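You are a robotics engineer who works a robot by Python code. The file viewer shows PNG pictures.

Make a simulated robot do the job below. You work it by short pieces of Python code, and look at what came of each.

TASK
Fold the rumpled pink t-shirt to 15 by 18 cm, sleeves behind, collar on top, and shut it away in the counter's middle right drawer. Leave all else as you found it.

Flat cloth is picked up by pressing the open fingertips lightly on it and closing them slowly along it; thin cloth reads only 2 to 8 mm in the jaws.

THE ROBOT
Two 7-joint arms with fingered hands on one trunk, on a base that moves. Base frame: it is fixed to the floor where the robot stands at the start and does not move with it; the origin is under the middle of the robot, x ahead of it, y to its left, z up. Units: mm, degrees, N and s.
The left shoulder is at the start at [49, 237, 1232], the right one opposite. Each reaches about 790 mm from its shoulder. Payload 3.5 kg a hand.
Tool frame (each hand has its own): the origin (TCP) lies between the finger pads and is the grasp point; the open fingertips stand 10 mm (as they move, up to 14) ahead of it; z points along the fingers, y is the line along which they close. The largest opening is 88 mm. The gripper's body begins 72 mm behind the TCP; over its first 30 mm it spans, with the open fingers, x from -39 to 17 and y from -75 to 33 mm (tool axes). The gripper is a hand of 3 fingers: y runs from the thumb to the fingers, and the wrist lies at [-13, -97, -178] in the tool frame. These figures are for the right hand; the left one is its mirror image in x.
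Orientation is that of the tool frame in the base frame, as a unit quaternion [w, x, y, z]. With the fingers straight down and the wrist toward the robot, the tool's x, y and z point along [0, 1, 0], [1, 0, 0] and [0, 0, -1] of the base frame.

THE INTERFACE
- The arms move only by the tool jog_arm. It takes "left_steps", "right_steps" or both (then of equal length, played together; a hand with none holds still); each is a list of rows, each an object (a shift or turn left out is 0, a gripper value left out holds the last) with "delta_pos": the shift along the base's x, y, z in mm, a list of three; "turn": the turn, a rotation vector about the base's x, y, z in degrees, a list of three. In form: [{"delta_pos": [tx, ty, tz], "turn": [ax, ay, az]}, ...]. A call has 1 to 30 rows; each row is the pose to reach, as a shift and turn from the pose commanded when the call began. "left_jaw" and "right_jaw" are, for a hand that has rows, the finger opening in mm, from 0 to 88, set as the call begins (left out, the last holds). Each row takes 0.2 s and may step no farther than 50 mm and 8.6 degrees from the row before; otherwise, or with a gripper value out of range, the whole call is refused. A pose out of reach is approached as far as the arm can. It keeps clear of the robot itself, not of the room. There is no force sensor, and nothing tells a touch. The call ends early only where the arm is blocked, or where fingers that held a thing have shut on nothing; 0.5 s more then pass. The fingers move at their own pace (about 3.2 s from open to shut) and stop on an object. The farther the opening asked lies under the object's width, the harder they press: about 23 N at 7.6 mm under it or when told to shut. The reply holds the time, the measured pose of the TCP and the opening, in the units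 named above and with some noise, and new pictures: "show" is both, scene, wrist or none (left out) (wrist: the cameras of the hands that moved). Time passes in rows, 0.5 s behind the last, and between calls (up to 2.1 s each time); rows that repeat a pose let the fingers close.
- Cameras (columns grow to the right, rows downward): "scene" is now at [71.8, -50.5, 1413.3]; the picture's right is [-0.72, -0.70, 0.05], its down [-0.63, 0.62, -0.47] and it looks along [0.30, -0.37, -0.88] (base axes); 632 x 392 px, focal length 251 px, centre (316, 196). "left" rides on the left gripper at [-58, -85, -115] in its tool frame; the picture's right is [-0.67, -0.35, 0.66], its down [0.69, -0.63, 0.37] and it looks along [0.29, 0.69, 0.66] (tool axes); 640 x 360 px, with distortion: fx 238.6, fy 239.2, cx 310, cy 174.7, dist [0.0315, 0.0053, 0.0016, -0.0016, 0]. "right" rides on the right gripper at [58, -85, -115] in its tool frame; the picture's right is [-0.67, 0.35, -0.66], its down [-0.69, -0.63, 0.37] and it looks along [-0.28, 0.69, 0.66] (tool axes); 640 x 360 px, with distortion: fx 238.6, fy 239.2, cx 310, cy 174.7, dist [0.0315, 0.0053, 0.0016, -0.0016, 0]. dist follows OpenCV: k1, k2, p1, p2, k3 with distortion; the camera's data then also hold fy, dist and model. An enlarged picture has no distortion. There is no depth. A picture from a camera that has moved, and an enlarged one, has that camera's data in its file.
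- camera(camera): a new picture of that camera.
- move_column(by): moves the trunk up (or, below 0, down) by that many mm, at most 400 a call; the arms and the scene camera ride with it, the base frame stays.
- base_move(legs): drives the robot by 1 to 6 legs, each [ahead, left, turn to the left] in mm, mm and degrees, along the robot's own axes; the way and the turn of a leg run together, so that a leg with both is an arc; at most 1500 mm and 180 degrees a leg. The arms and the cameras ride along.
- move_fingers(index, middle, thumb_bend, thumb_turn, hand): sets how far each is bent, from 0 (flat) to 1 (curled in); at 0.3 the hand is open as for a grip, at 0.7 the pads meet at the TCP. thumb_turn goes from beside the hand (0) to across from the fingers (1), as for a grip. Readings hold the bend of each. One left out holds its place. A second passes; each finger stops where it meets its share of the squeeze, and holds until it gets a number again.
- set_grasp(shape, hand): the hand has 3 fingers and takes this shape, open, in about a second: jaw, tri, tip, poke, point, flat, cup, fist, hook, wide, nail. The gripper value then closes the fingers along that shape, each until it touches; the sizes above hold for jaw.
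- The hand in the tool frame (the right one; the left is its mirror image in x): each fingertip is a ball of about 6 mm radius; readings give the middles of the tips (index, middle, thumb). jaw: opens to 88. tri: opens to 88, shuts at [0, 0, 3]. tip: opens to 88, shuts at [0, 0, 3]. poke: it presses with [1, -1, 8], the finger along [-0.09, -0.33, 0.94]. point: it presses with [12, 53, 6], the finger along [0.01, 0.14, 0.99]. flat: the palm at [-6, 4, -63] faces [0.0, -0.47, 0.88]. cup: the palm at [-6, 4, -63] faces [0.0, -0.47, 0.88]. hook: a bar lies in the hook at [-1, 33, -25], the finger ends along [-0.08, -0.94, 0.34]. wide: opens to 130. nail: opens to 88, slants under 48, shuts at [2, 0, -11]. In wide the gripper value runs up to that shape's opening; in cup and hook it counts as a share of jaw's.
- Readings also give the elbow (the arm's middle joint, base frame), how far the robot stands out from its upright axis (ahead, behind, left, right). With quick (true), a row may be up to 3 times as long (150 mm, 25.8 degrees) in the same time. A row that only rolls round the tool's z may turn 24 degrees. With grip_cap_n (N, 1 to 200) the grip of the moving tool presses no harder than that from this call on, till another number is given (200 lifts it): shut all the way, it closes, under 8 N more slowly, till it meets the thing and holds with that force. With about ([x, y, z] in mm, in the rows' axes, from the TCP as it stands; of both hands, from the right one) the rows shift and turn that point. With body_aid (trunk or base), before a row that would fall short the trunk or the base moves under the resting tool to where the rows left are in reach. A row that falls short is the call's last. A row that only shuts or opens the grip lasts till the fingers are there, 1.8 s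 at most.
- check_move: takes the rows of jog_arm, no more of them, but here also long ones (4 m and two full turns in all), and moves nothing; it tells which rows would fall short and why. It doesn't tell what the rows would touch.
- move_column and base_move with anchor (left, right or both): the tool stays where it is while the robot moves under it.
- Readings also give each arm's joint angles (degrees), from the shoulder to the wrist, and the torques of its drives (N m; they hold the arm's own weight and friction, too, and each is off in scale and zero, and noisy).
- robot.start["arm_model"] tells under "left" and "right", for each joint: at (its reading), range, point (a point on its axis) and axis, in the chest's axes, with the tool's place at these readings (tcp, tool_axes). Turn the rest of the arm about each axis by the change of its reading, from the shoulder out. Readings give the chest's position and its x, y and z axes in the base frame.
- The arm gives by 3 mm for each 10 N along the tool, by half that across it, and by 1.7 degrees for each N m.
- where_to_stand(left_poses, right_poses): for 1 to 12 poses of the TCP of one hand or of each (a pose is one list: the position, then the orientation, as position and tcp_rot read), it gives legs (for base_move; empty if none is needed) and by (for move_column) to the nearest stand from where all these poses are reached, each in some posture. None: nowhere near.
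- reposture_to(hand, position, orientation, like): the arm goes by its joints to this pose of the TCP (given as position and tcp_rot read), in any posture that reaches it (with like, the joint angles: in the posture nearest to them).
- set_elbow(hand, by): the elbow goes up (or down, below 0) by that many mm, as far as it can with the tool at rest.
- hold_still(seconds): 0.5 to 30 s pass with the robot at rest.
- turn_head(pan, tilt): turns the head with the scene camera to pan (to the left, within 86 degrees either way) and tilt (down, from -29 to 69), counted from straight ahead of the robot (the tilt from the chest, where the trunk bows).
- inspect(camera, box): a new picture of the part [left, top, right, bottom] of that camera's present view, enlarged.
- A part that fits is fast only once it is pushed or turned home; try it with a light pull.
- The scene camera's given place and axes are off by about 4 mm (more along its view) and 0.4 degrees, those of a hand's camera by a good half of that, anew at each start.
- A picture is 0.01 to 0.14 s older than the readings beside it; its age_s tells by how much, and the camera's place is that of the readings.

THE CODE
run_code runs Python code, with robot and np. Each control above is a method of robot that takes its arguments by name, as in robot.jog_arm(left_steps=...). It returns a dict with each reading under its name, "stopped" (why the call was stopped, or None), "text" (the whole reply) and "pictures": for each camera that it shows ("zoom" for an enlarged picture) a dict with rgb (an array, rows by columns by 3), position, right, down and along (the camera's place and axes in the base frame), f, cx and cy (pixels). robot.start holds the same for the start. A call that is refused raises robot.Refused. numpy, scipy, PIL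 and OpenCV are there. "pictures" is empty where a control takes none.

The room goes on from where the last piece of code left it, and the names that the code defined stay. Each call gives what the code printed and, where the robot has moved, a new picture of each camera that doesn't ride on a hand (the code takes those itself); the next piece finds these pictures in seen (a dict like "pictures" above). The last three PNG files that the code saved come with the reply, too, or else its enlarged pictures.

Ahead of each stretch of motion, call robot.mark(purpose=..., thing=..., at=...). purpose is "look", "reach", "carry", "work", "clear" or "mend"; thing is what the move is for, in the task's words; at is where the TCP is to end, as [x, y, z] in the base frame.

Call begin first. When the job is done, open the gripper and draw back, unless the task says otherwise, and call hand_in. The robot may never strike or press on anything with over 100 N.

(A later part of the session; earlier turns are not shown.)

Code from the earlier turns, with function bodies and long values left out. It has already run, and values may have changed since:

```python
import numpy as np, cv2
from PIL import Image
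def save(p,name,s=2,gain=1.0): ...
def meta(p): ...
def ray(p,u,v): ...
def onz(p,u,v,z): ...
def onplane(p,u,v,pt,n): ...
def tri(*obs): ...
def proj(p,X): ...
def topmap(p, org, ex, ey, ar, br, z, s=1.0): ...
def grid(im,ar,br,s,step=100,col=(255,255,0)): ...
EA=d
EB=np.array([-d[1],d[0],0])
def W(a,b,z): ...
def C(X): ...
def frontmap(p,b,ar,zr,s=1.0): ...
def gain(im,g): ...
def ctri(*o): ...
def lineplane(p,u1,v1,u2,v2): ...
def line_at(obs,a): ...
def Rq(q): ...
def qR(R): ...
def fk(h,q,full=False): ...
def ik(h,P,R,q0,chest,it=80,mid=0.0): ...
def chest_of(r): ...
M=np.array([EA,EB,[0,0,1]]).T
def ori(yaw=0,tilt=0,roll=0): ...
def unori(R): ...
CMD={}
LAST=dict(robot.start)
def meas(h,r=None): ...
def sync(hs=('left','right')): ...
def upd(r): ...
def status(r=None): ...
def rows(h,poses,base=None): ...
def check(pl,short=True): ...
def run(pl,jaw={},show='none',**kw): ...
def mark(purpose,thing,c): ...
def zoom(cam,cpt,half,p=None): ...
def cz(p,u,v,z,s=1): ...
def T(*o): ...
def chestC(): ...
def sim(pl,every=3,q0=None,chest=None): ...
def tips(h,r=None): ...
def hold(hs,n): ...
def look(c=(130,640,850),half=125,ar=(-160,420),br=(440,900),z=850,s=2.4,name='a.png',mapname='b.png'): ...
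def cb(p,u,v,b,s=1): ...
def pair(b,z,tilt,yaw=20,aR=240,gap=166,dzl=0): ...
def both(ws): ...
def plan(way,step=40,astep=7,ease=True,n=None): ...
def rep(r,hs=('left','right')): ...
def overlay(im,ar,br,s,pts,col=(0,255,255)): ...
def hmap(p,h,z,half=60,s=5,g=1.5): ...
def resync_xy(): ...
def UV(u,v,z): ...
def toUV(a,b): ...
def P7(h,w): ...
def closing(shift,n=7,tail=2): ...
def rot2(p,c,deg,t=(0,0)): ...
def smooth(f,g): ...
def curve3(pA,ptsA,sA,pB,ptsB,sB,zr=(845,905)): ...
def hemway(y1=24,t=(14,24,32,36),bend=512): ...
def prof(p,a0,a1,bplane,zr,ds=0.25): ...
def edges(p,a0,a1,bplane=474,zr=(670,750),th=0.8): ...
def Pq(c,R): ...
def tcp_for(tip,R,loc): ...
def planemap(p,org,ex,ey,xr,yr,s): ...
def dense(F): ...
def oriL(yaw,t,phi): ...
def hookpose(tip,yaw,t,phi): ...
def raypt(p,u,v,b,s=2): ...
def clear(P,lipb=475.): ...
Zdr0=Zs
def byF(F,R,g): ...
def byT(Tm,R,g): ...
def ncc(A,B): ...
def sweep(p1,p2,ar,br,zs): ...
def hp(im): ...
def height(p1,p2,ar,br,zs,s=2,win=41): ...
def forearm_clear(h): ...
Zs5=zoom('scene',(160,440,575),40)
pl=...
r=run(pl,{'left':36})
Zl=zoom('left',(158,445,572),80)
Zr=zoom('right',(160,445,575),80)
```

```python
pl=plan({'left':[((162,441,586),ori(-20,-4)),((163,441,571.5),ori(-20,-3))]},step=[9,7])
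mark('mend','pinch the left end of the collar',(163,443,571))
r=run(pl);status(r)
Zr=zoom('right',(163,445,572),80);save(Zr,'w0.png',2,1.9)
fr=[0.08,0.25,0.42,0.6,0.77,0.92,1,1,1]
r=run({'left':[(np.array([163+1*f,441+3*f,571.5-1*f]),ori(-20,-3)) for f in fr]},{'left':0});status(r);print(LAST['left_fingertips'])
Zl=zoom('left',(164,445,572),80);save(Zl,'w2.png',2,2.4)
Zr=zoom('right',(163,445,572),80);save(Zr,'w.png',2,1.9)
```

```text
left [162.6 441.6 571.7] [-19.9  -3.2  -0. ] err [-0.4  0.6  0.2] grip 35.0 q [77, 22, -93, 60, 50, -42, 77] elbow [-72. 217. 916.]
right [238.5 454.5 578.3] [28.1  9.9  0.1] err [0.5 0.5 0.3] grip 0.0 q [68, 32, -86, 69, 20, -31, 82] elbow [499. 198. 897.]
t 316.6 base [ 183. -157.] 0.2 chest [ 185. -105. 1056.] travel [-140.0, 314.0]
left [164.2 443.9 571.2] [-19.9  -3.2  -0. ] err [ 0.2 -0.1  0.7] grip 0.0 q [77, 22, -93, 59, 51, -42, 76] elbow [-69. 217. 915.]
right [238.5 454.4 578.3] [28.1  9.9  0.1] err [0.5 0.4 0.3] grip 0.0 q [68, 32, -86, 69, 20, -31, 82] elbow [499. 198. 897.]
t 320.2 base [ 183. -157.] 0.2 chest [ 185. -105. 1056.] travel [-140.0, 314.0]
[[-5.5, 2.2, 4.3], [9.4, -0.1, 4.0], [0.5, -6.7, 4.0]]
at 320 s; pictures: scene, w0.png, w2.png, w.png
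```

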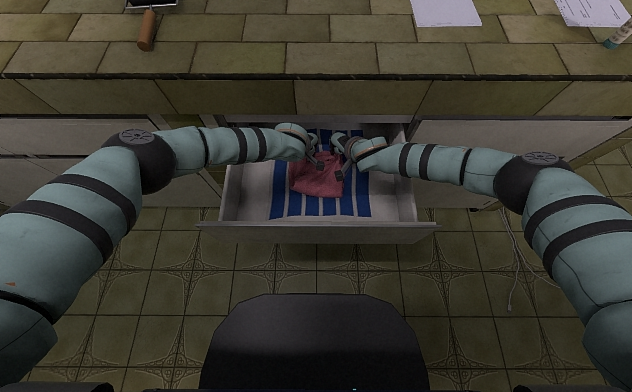

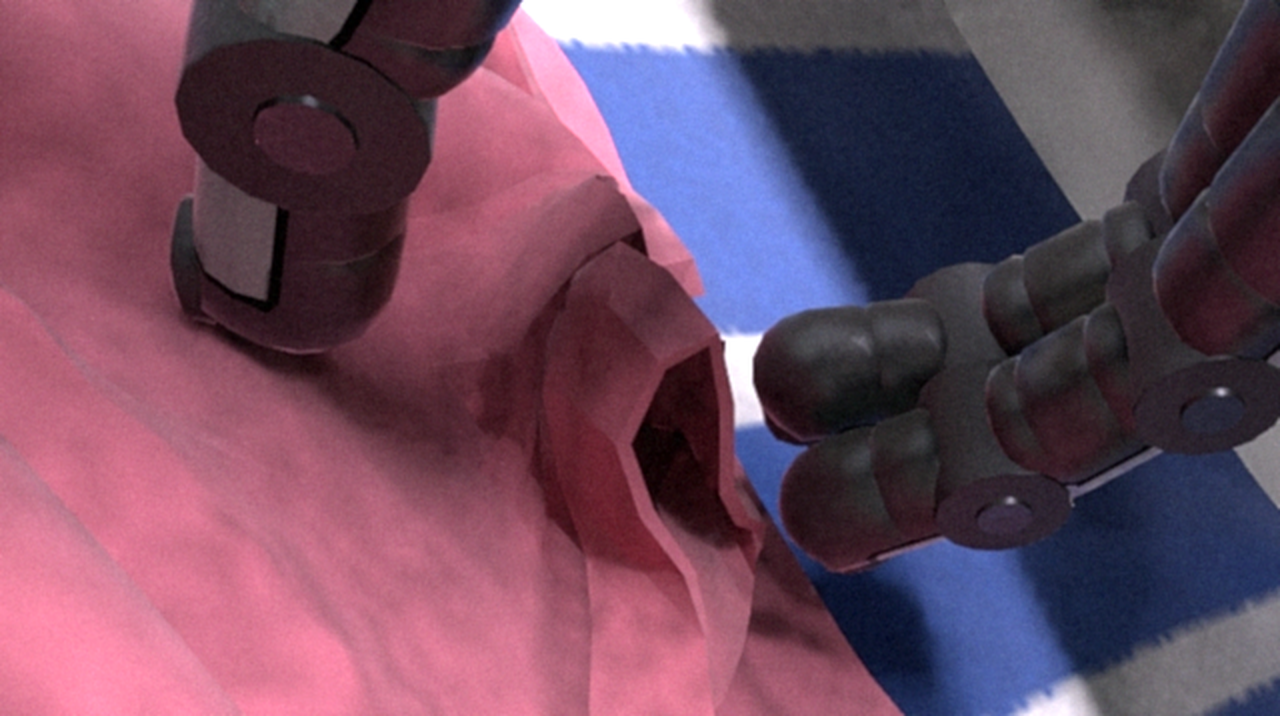

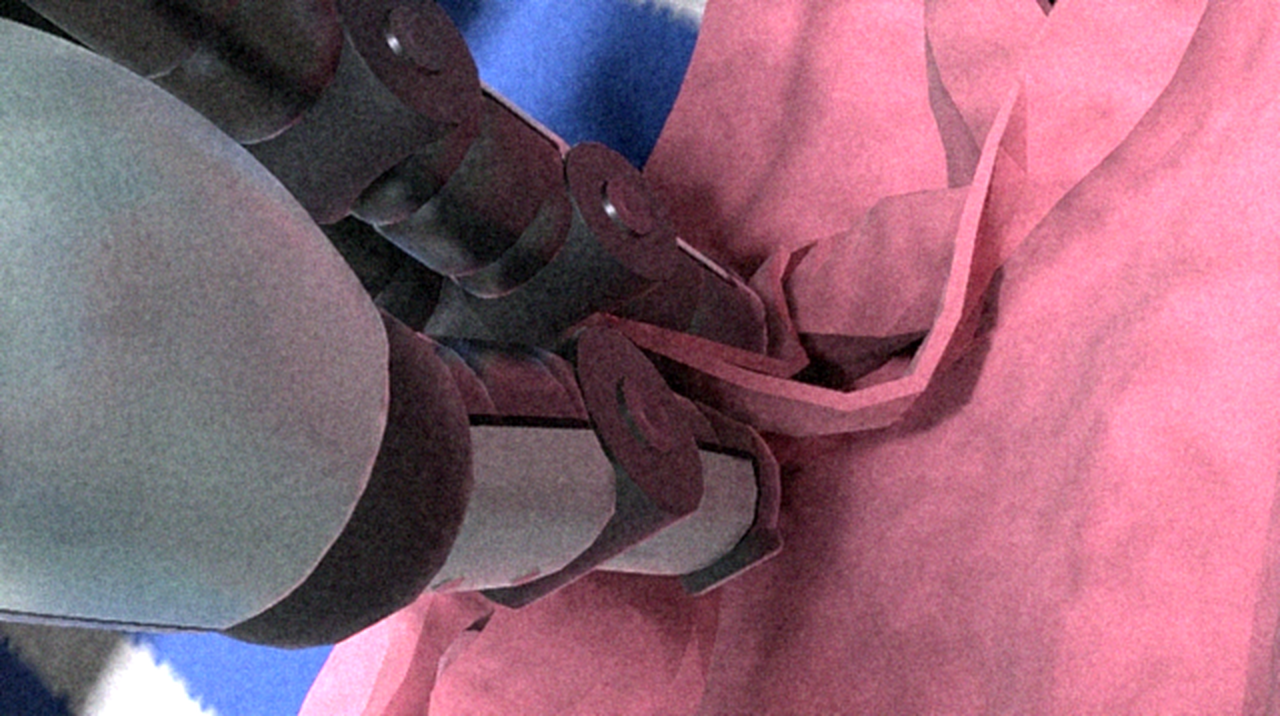

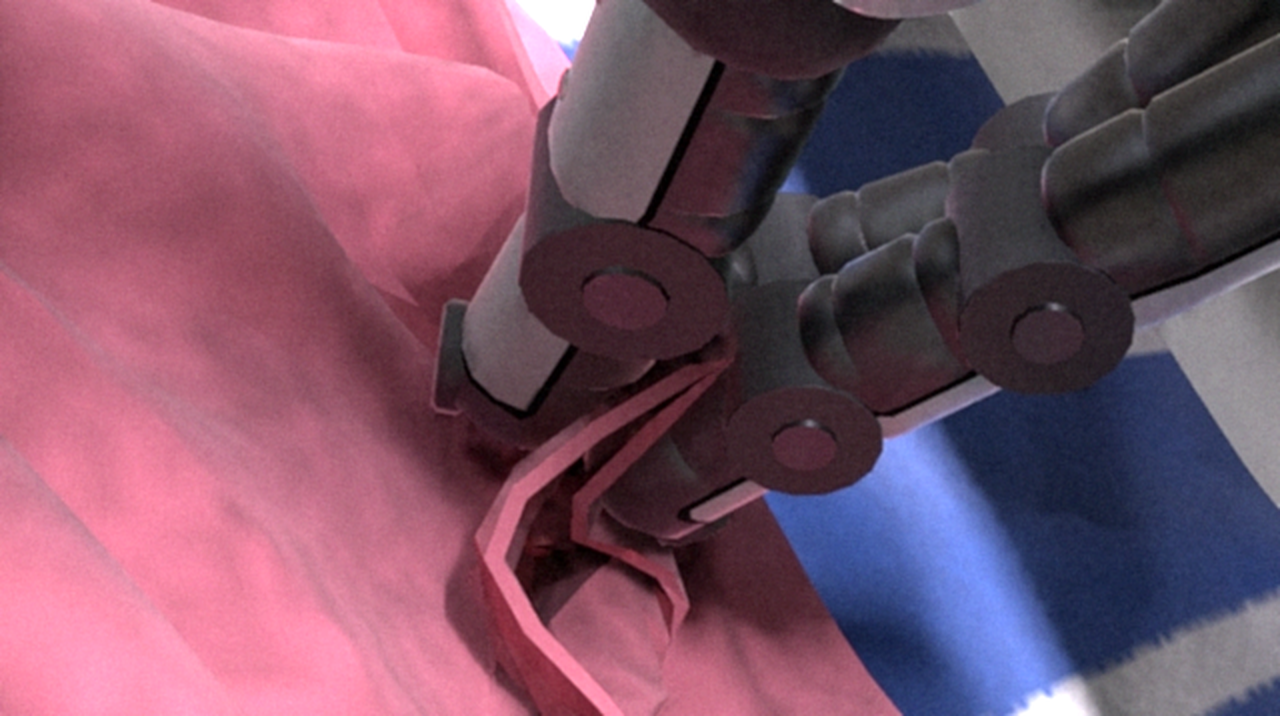

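```python
way={'left':[((158,447,588),ori(-20,3)),((149,460,600),ori(-20,14)),((146,474,590),ori(-20,22))],
     'right':[((237,458,590),ori(25,12)),((235,468,600),ori(22,17)),((234,482,590),ori(20,23))]}
pl=plan(way,step=[9,9,8])
mark('work','draw the collar of the t-shirt flat',(234,495,572))
if check(pl):
    r=run(pl);status(r);print(LAST['left_fingertips'],LAST['right_fingertips'],forearm_clear('left'),forearm_clear('right'))
    Zl=zoom('left',(160,440,565),260);save(Zl,'w2.png',2,2.2)
    Zs=zoom('scene',(185,390,560),65);save(Zs,'z.png',2,1.9)
    Image.fromarray(grid(gain(topmap(Zs,[0,0,0],EA,EB,(50,330),(260,520),560,3.4),1.9),(50,330),(260,520),3.4,20)).save('m.png')
```

```text
8 rows: every row is in reach
left [146.5 475.4 590.8] [-20.   21.9   0.1] err [0.5 1.4 0.8] grip 0.0 q [63, 27, -79, 67, -4, -39, 104] elbow [-116.  179.  868.]
right [233.8 481.6 589.6] [20.4 23.  -0.1] err [-0.2 -0.4 -0.4] grip 0.0 q [58, 28, -70, 67, -8, -35, 96] elbow [492. 165. 850.]
t 322.9 base [ 183. -157.] 0.2 chest [ 185. -105. 1055.] travel [-140.0, 314.0]
[[-5.5, 2.2, 4.3], [9.4, -0.1, 4.0], [0.5, -6.7, 4.0]] [[7.3, 4.6, 4.2], [-10.8, -2.2, 1.4], [-1.7, 6.5, -0.2]] (np.float64(108.0), array([-117.,  182.,  866.]), array([ 80., 332., 721.])) (np.float64(98.0), array([491., 168., 849.]), array([300., 336., 718.]))
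at 323 s; pictures: scene, w2.png, z.png, m.png
```

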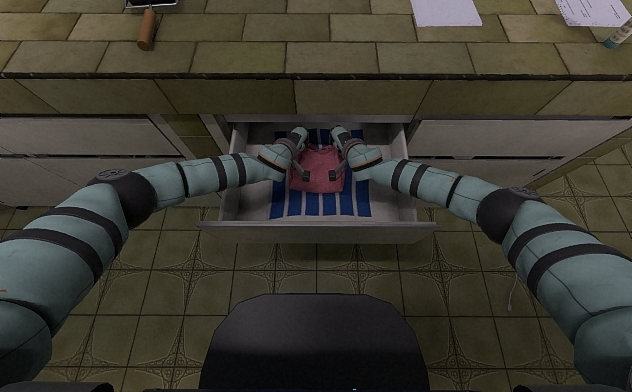

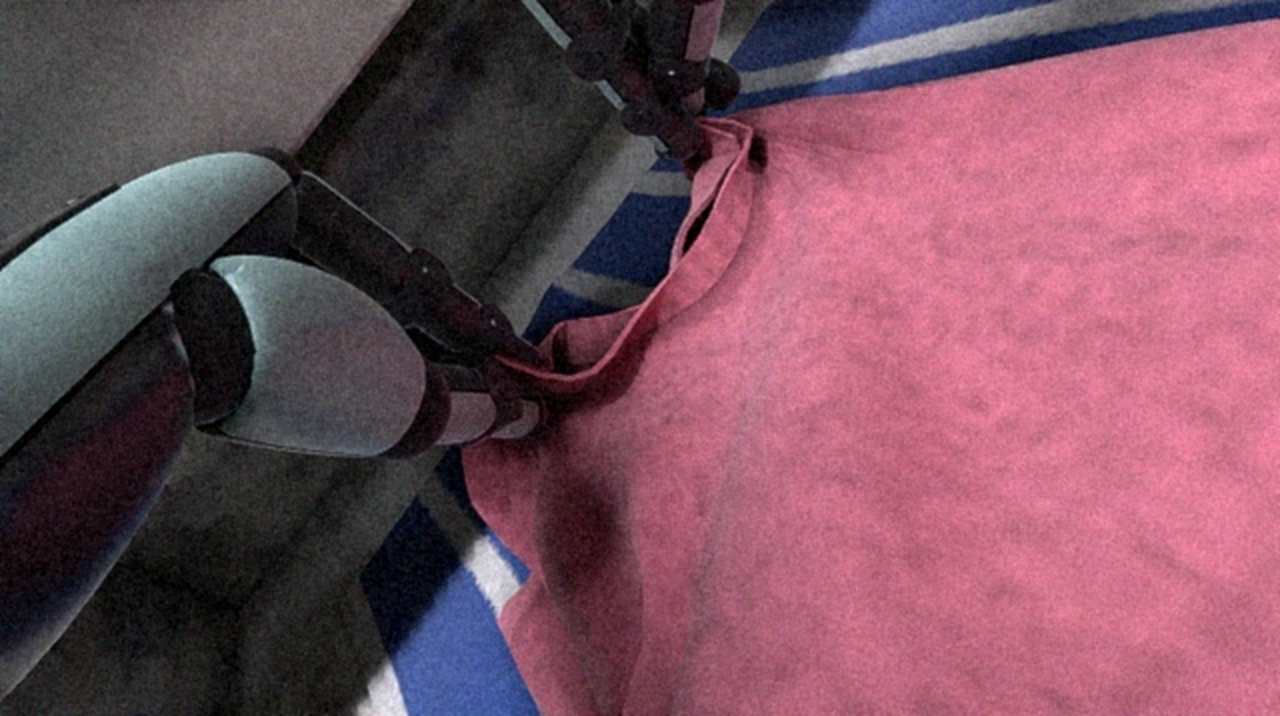

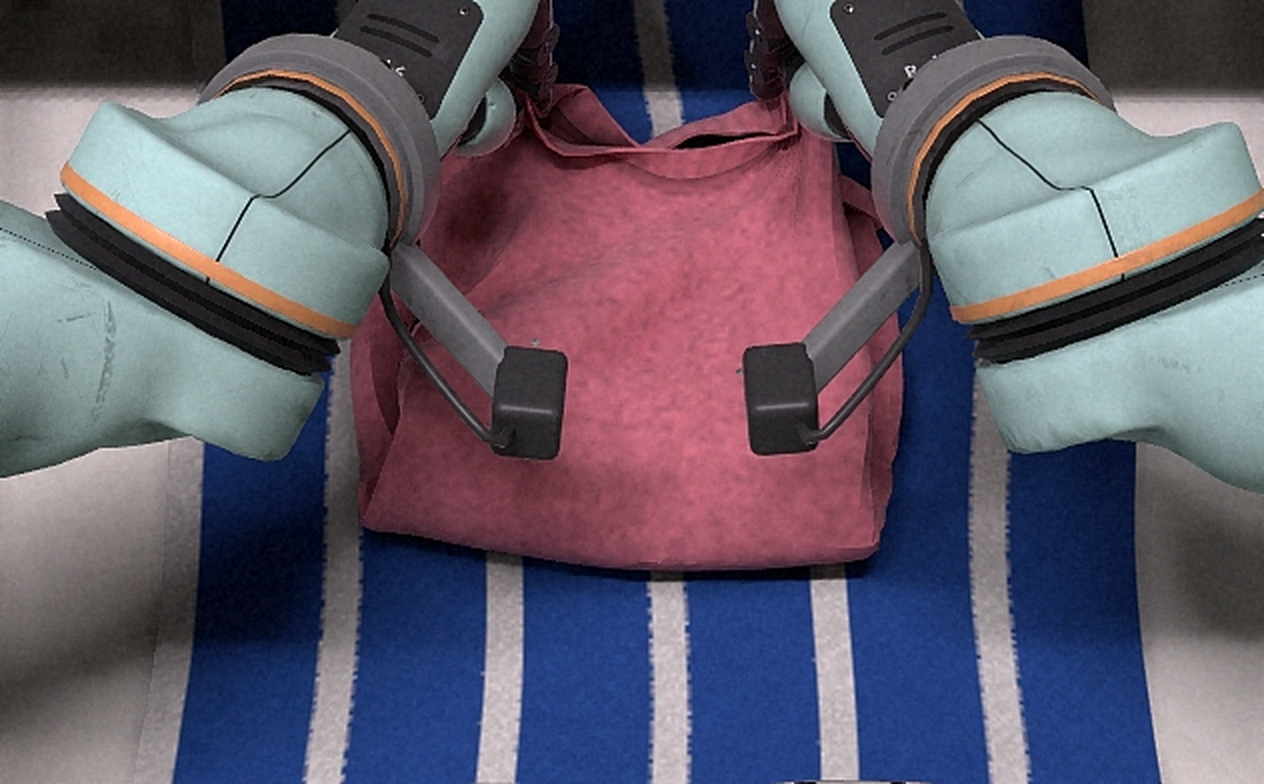

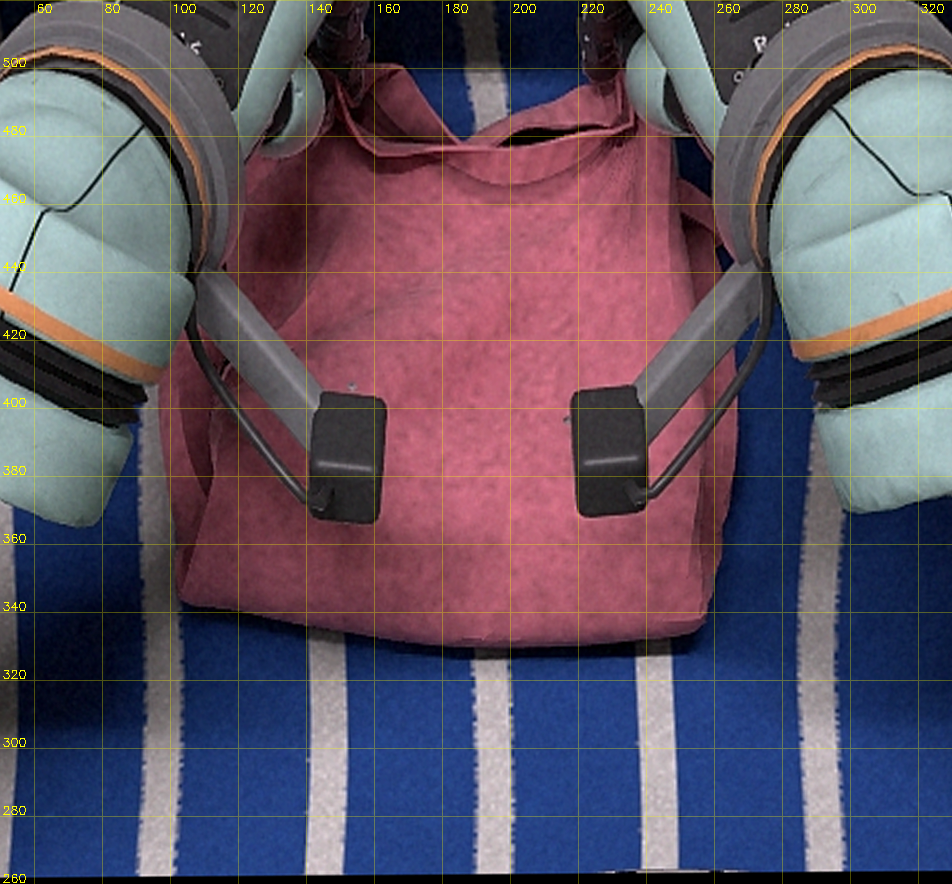

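```python
def ray2(p,u,v,s=2):
    u=(u+.5)/s-.5;v=(v+.5)/s-.5
    d=np.array(p['along'])+np.array(p['right'])*(u-p['cx'])/p['f']+np.array(p['down'])*(v-p['cy'])/p['f']
    return C(p['position'])[1:],(M.T@d)[1:]
def isect(r1,r2):
    t=np.linalg.solve(np.c_[r1[1],-r2[1]],r2[0]-r1[0]);return (r1[0]+t[0]*r1[1]).round(1)
print(isect(ray2(Zl,408,2),ray2(Zdr0,640,152)),isect(ray2(Zl,305,140),ray2(Zdr0,640,152)))
HAND=np.array([[0,12,3],[0,32,-35],[0,41,-66],[0,36,-77],[0,0,-108],[0,-33,-132],[0,-52,-178],[0,-60,-200]])
for t in (23,30,35,40):
    P=np.array([234,505,570])+ori(20,t).apply(dense(HAND))
    print(t,np.hypot(np.maximum(508-P[:,1],0),np.maximum(653-P[:,2],0)).min().round(1),np.hypot(np.maximum(466-P[:,1],0),np.maximum(732-P[:,2],0)).min().round(1),'cam',(np.array([234,505,570])+ori(20,t).apply([58,-85,-115])).round(0))
Zl6=zoom('left',(150,490,640),300);save(Zl6,'w2.png',2,2.4)
Zr6=zoom('right',(160,480,620),200);save(Zr6,'w.png',2,2.4)
```

```text
[498.6 664.5] [499.3 663.7]
23 0.0 60.9 cam [222. 369. 643.]
30 4.6 69.5 cam [224. 362. 627.]
35 8.9 75.2 cam [226. 358. 615.]
40 14.7 79.6 cam [227. 355. 603.]
at 323 s; pictures: w2.png, w.png
```

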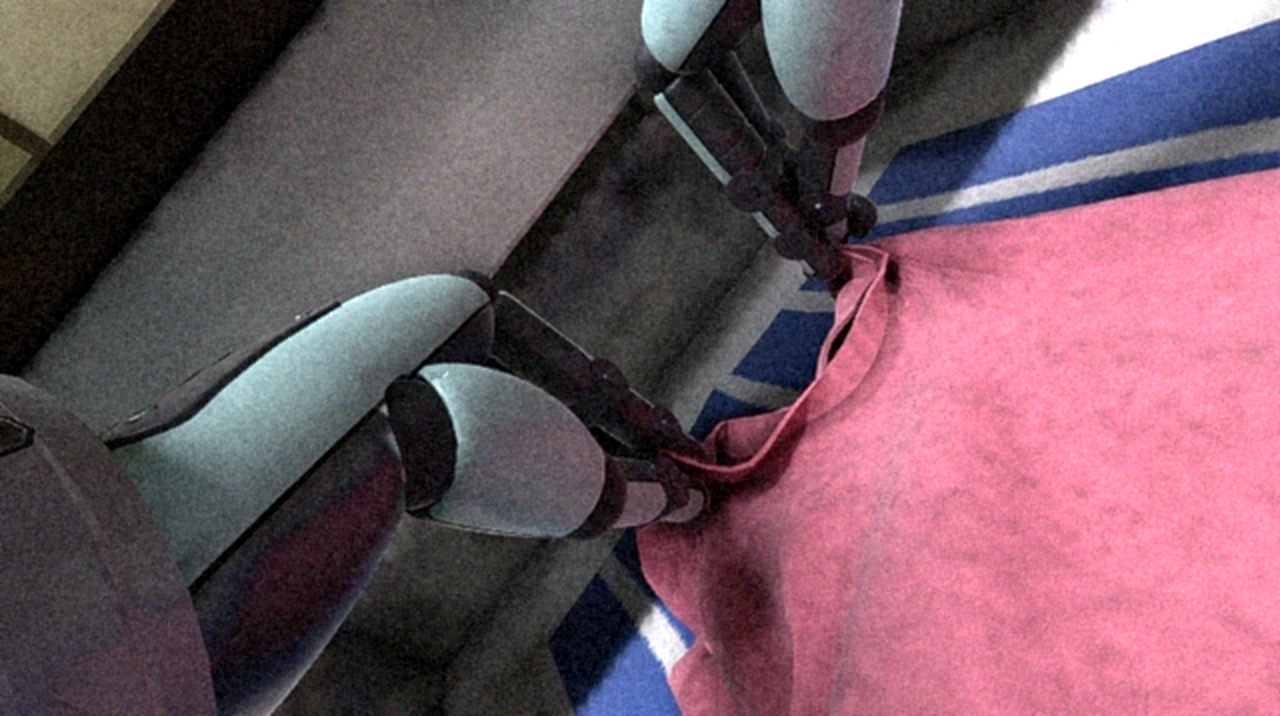

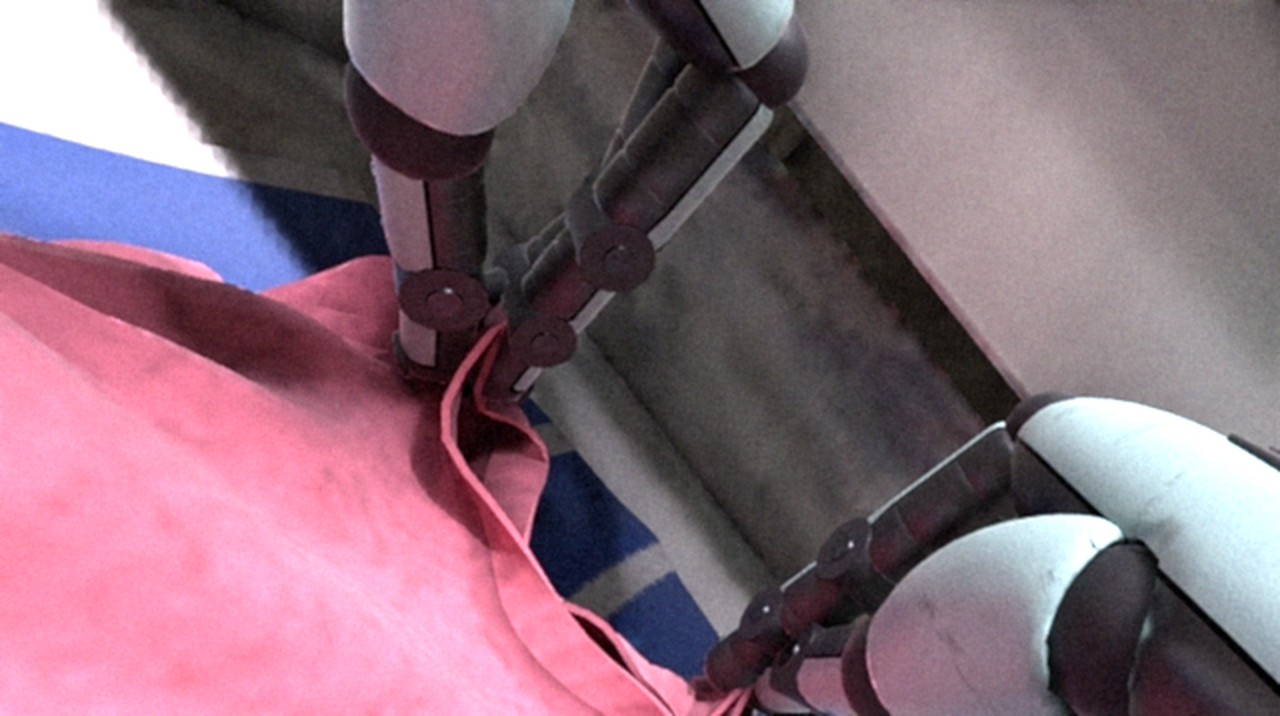

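```python
way={'left':[((145,477,575),ori(-20,28)),((144,489,569),ori(-20,30)),((143,505,567),ori(-20,30))],
     'right':[((234,484,575),ori(20,28)),((234,499,569),ori(20,30)),((233,518,567),ori(20,30))]}
pl=plan(way,step=[7,7,7])
print([np.hypot(np.maximum(499-P[:,1],0),np.maximum(664-P[:,2],0)).min().round(0) for P in [p_+R_.apply(dense(HAND)) for p_,R_ in pl['right']]])
mark('work','draw the collar of the t-shirt flat',(233,518,567))
if check(pl):
    r=run(pl);status(r);print(LAST['left_fingertips'],LAST['right_fingertips'],forearm_clear('left'),forearm_clear('right'))
    Zl=zoom('left',(160,470,560),280);save(Zl,'w2.png',2,2.2)
    Zs=zoom('scene',(185,410,560),65);save(Zs,'z.png',2,1.9)
    Image.fromarray(grid(gain(topmap(Zs,[0,0,0],EA,EB,(50,330),(290,550),558,3.4),1.9),(50,330),(290,550),3.4,20)).save('m.png')
```

```text
[np.float64(7.0), np.float64(11.0), np.float64(15.0), np.float64(16.0), np.float64(13.0), np.float64(11.0), np.float64(11.0), np.float64(10.0), np.float64(10.0)]
9 rows: every row is in reach
left [143.2 505.8 567.6] [-20.   30.1  -0.1] err [0.2 0.8 0.6] grip 0.0 q [58, 18, -71, 47, -42, -27, 124] elbow [-76. 160. 839.]
right [233.7 517.8 566.8] [20.1 29.9  0. ] err [ 0.7 -0.2 -0.2] grip 0.0 q [56, 16, -59, 43, -51, -20, 119] elbow [439. 155. 831.]
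t 325.8 base [ 183. -157.] 0.2 chest [ 184. -105. 1056.] travel [-140.0, 314.0]
[[-5.5, 2.2, 4.3], [9.4, -0.1, 4.0], [0.5, -6.7, 4.0]] [[7.3, 4.6, 4.2], [-10.8, -2.2, 1.4], [-1.7, 6.5, -0.2]] (np.float64(79.0), array([-77., 163., 838.]), array([ 70., 347., 674.])) (np.float64(77.0), array([437., 158., 830.]), array([304., 359., 675.]))
at 326 s; pictures: scene, w2.png, z.png, m.png
```

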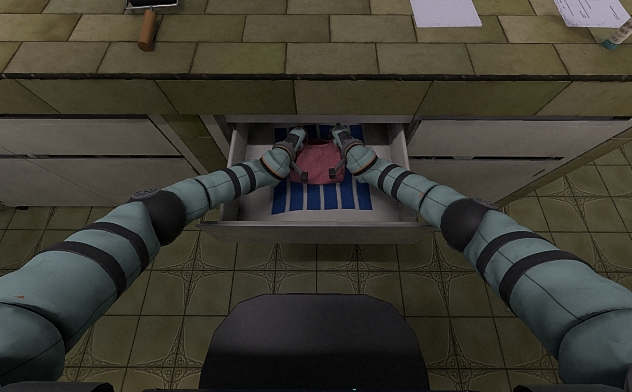

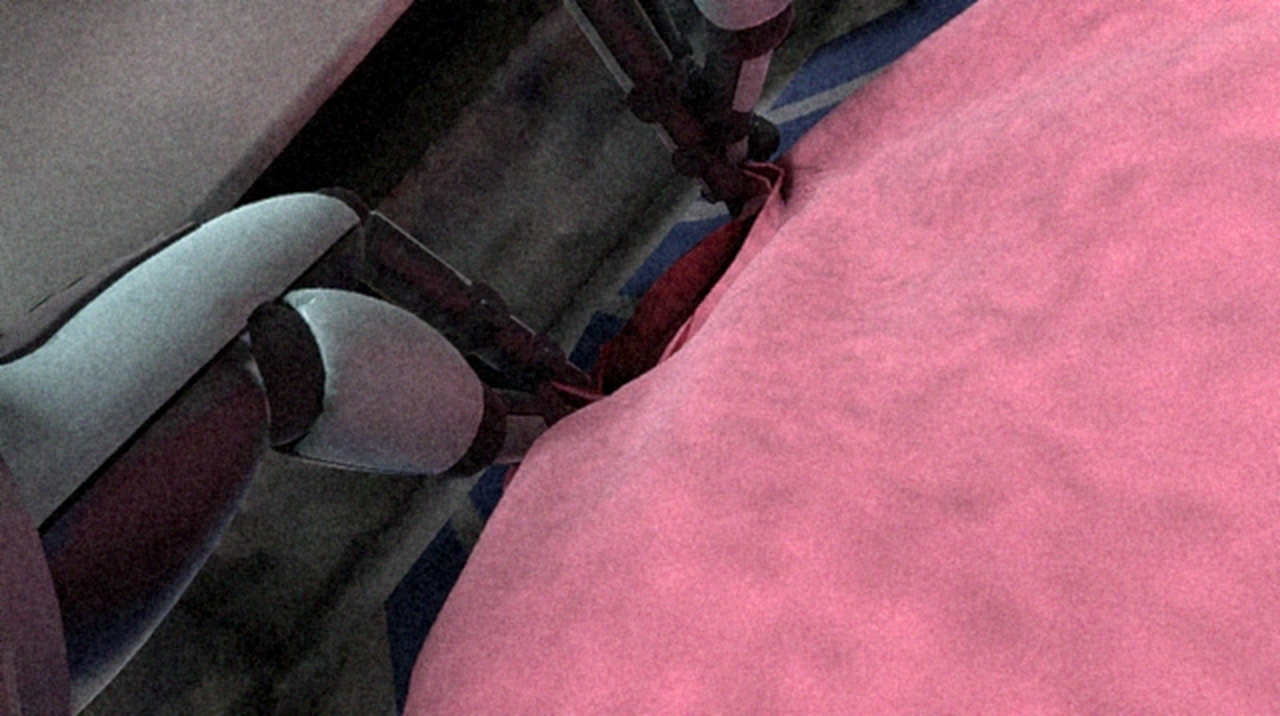

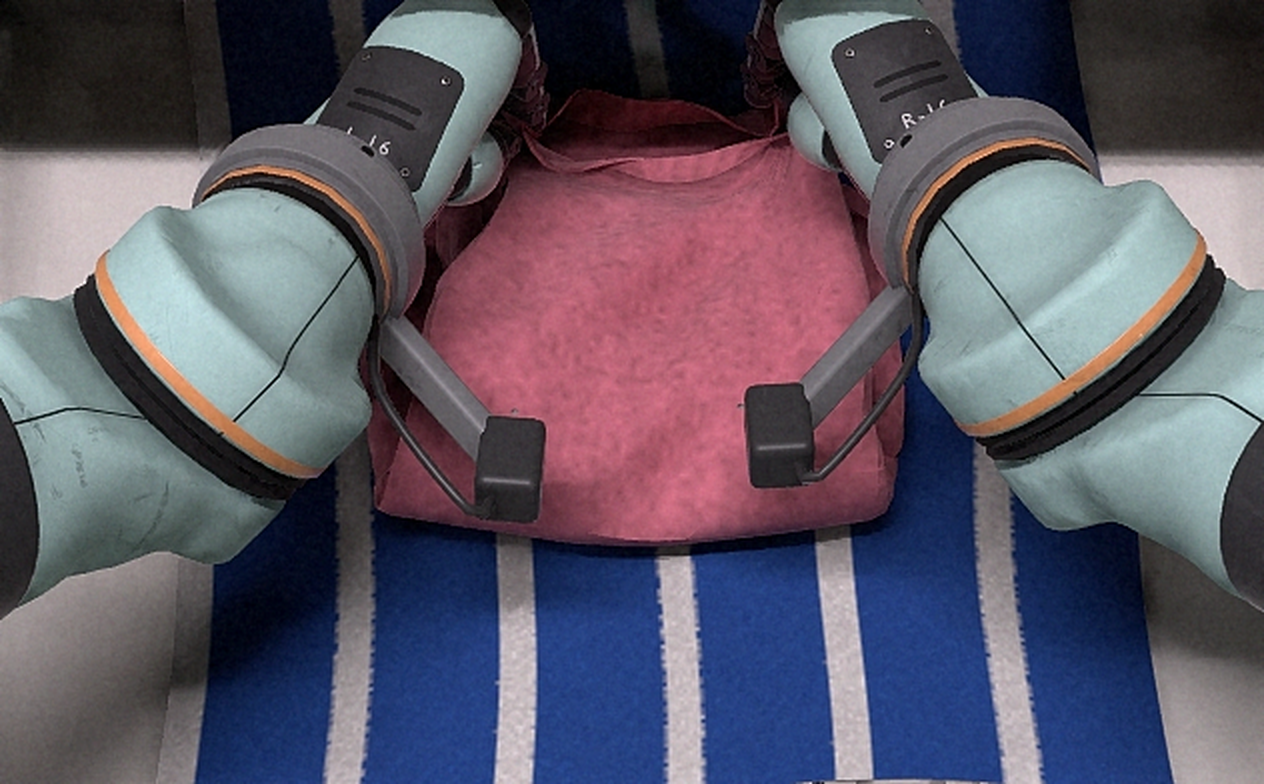

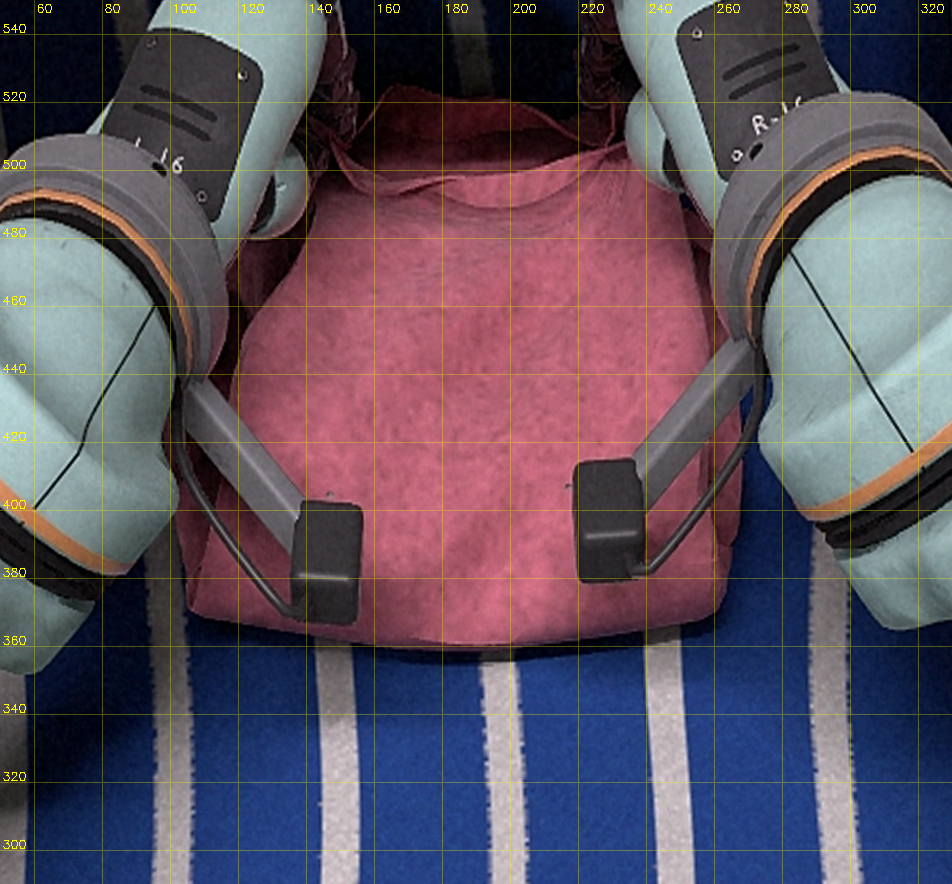

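```python
Zw=zoom('scene',(185,380,560),120);save(Zw,'z.png',2,1.9)
A_=grid(gain(topmap(Zdr0,[0,0,0],EA,EB,(0,380),(200,620),543.5,1.7),1.9),(0,380),(200,620),1.7,50)
B_=grid(gain(topmap(Zw,[0,0,0],EA,EB,(0,380),(200,620),543.5,1.7),2.3),(0,380),(200,620),1.7,50)
Image.fromarray(np.hstack([A_,B_])).save('m.png')
ar,br=(110,255),(365,495)
Zl7=zoom('left',(185,430,575),300);Zr7=zoom('right',(185,430,575),300)
Hh,Sc=height(Zl7,Zs,ar,br,np.arange(548,615,1.),win=45)
print('    ',list(range(122,255,15)))
for b in range(485,370,-12):
    print(b,[int(Hh[(br[1]-b)*2,(a-ar[0])*2]) if Sc[(br[1]-b)*2,(a-ar[0])*2]>0.35 else 0 for a in range(122,255,15)])
save(Zr7,'w.png',2,2.0)
```

```text
[122, 137, 152, 167, 182, 197, 212, 227, 242]
485 [602, 0, 596, 557, 586, 0, 0, 0, 574]
473 [0, 587, 610, 0, 568, 568, 0, 563, 582]
461 [0, 613, 612, 0, 0, 567, 564, 0, 573]
449 [0, 0, 601, 0, 0, 566, 0, 0, 574]
437 [0, 0, 0, 0, 0, 574, 0, 0, 0]
425 [0, 593, 0, 0, 576, 0, 0, 567, 573]
413 [0, 596, 580, 577, 576, 0, 582, 579, 0]
401 [0, 605, 591, 579, 575, 0, 584, 580, 0]
389 [0, 0, 604, 0, 0, 0, 0, 584, 0]
377 [0, 584, 0, 0, 0, 0, 0, 0, 0]
at 326 s; pictures: z.png, m.png, w.png
```

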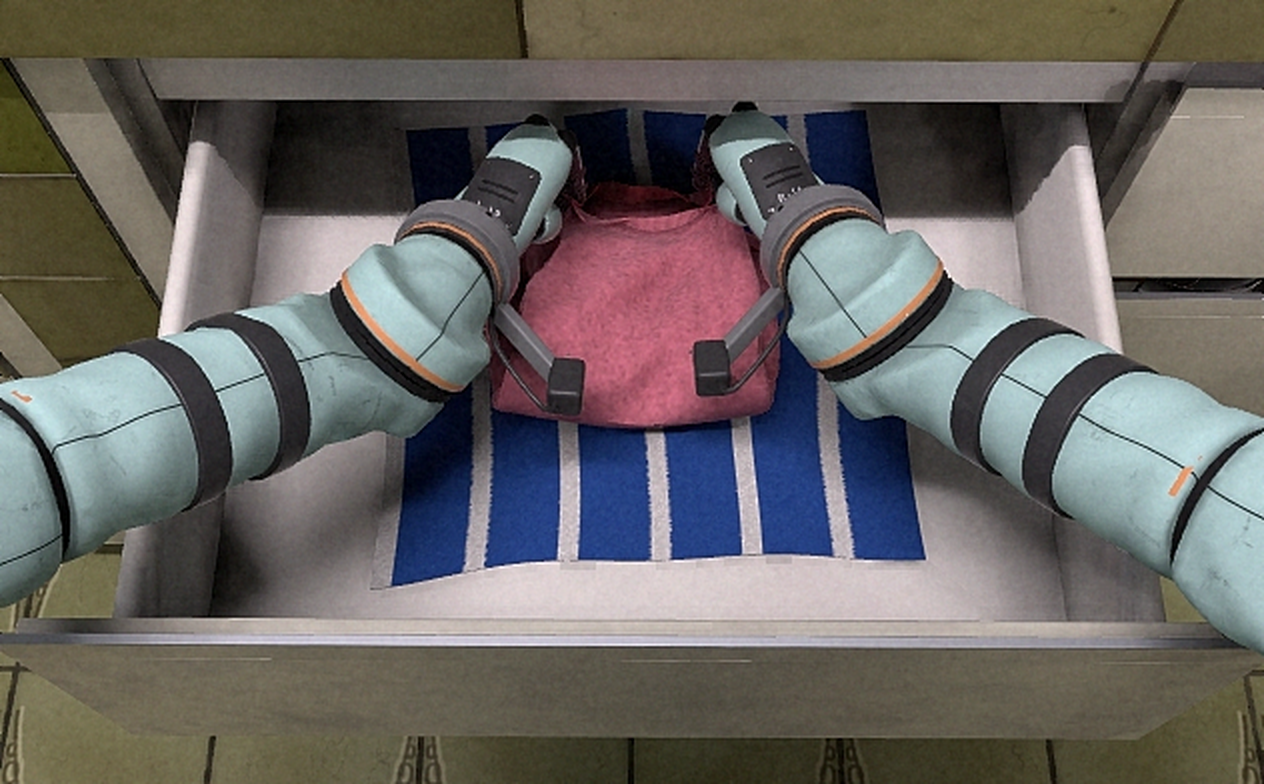

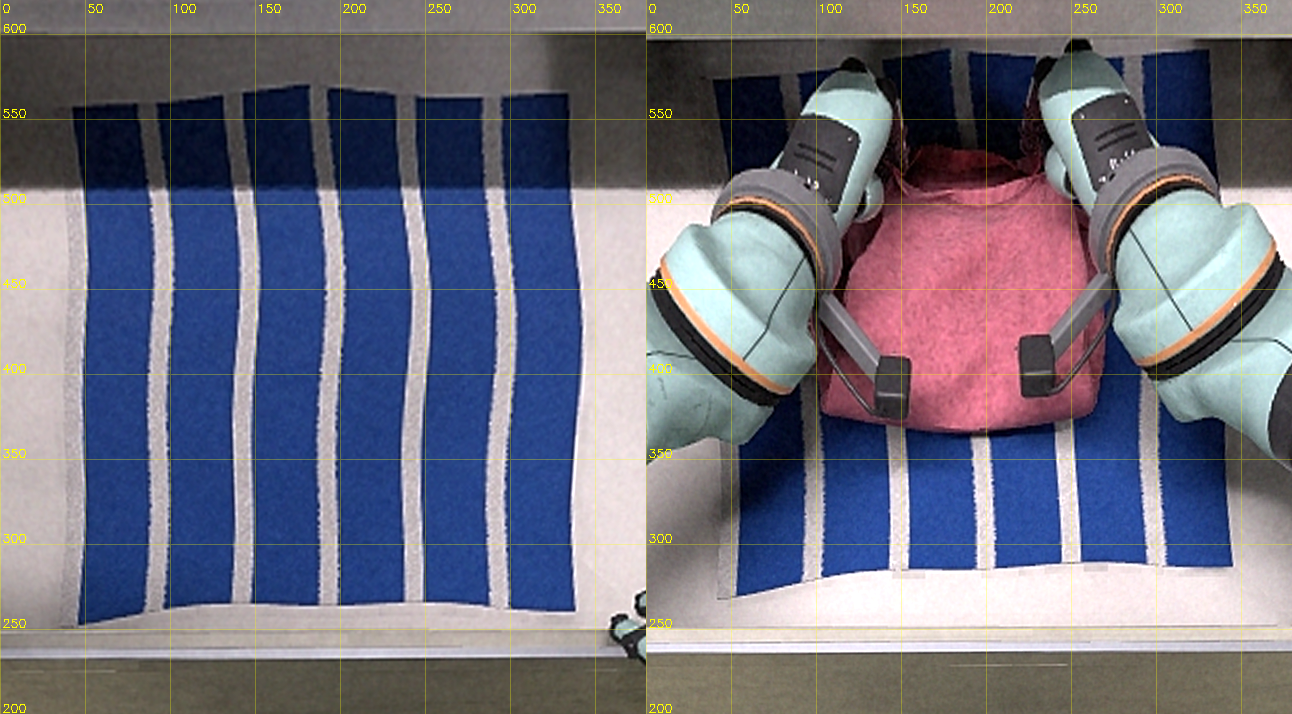

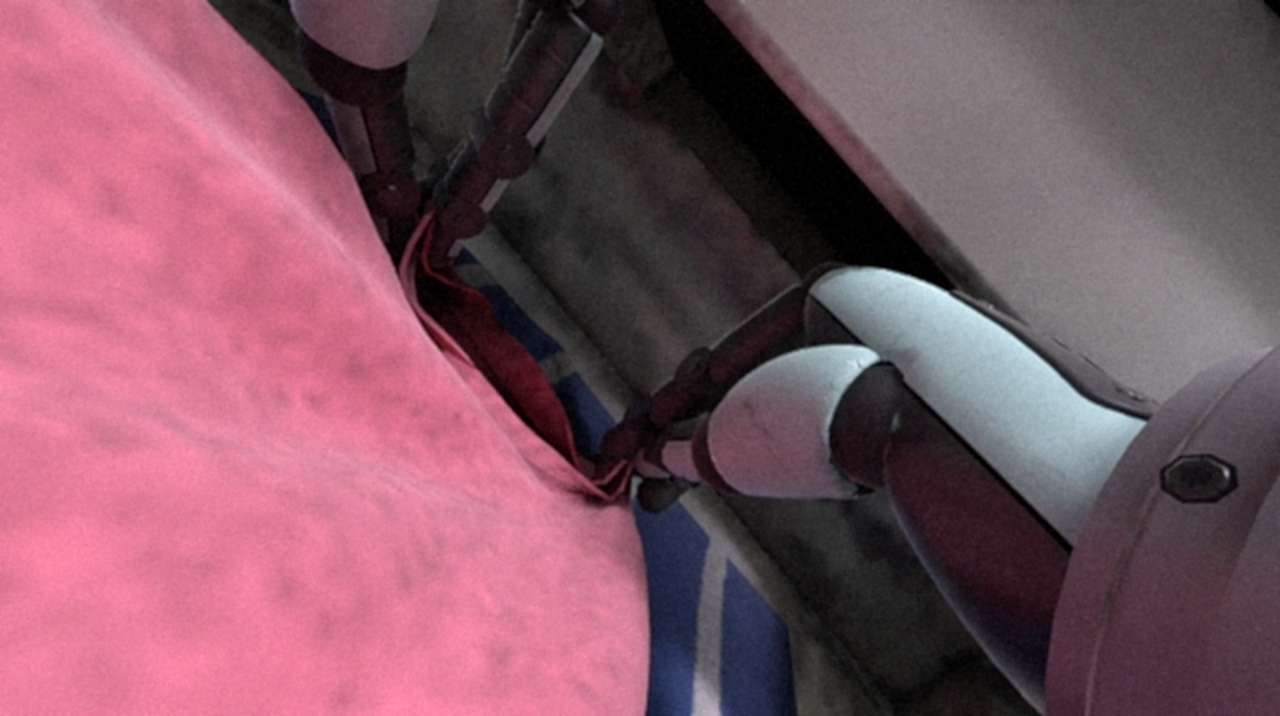

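```python
def armclear(pl):
    cp,cR=chestC();out={}
    for h in pl:
        q=np.array(LAST[h+'_joint angles'],float);m=[]
        for p_,R_ in pl[h]:
            q,e=ik(h,p_,R_.as_matrix(),q,(cp,cR),it=32,mid=0.03)
            _,_,pts,_=fk(h,q,True);pts=pts@cR.T+cp
            P=np.linspace(pts[3],pts[5],30)
            lip=np.sqrt((P[:,1]-195)**2+np.maximum(P[:,2]-704,0)**2+np.maximum(np.maximum(-80-P[:,0],P[:,0]-452),0)**2).min()
            side=min(np.sqrt((P[:,0]-aw)**2+np.maximum(P[:,2]-665,0)**2+np.maximum(200-P[:,1],0)**2).min() for aw in (-50,424))
            H_=p_+R_.apply(dense(HAND));rail=np.hypot(np.maximum(499-H_[:,1],0),np.maximum(664-H_[:,2],0)).min()
            apr=np.hypot(np.maximum(466-H_[:,1],0),np.maximum(732-H_[:,2],0)).min()
            m.append((lip,side,rail,apr,e))
        m=np.array(m);print(h,'lip,side,rail,apron',m[:,:4].min(0).round(0),'e',m[:,4].max().round(0))
pL,RL=CMD['left'];pR,RR=CMD['right']
way={'left':[(pL+[0,2,3],RL),(pL+[-2,4,6],RL),(pL+[-25,2,7],RL),(np.array([92,490,580.]),ori(-18,29)),(np.array([80,460,606.]),ori(-18,22)),(np.array([72,420,640.]),ori(-22,10))],
     'right':[(pR+[0,2,3],RR),(pR+[2,4,6],RR),(pR+[25,0,7],RR),(np.array([280,494,578.]),ori(18,29)),(np.array([290,460,606.]),ori(18,22)),(np.array([296,420,640.]),ori(22,10))]}
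pl=plan(way,step=[2,2.5,12,16,22,26])
armclear(pl)
mark('clear','let go of the collar',(296,420,640))
if check(pl):
    r=run(pl,{'left':20,'right':20});status(r);print(forearm_clear('left'),forearm_clear('right'))
    Zl=zoom('left',(175,450,560),200);save(Zl,'w2.png',2,2.2)
    Zr=zoom('right',(195,450,560),200)
    Zs=zoom('scene',(185,430,560),65);save(Zs,'z.png',2,2.0)
    Image.fromarray(grid(gain(topmap(Zs,[0,0,0],EA,EB,(50,330),(310,570),556,3.4),2.2),(50,330),(310,570),3.4,20)).save('m.png')
```

```text
left lip,side,rail,apron [65. 68.  5. 26.] e 0.0
right lip,side,rail,apron [62. 69.  3. 26.] e 0.0
13 rows: every row is in reach
left [ 72.5 420.8 639.8] [-21.9   9.9   0. ] err [ 0.5  0.8 -0.2] grip 22.0 q [71, 48, -88, 94, 23, -46, 95] elbow [-204.  186.  946.]
right [295.4 420.4 640.5] [22.1  9.9 -0.2] err [-0.6  0.4  0.5] grip 19.8 q [64, 48, -78, 95, 26, -48, 87] elbow [579. 173. 923.]
t 330.1 base [ 183. -157.] 0.2 chest [ 184. -105. 1056.] travel [-140.0, 314.0]
(np.float64(148.0), array([-206.,  189.,  944.]), array([ 12., 308., 800.])) (np.float64(148.0), array([578., 176., 922.]), array([353., 307., 801.]))
at 330 s; pictures: scene, w2.png, z.png, m.png
```

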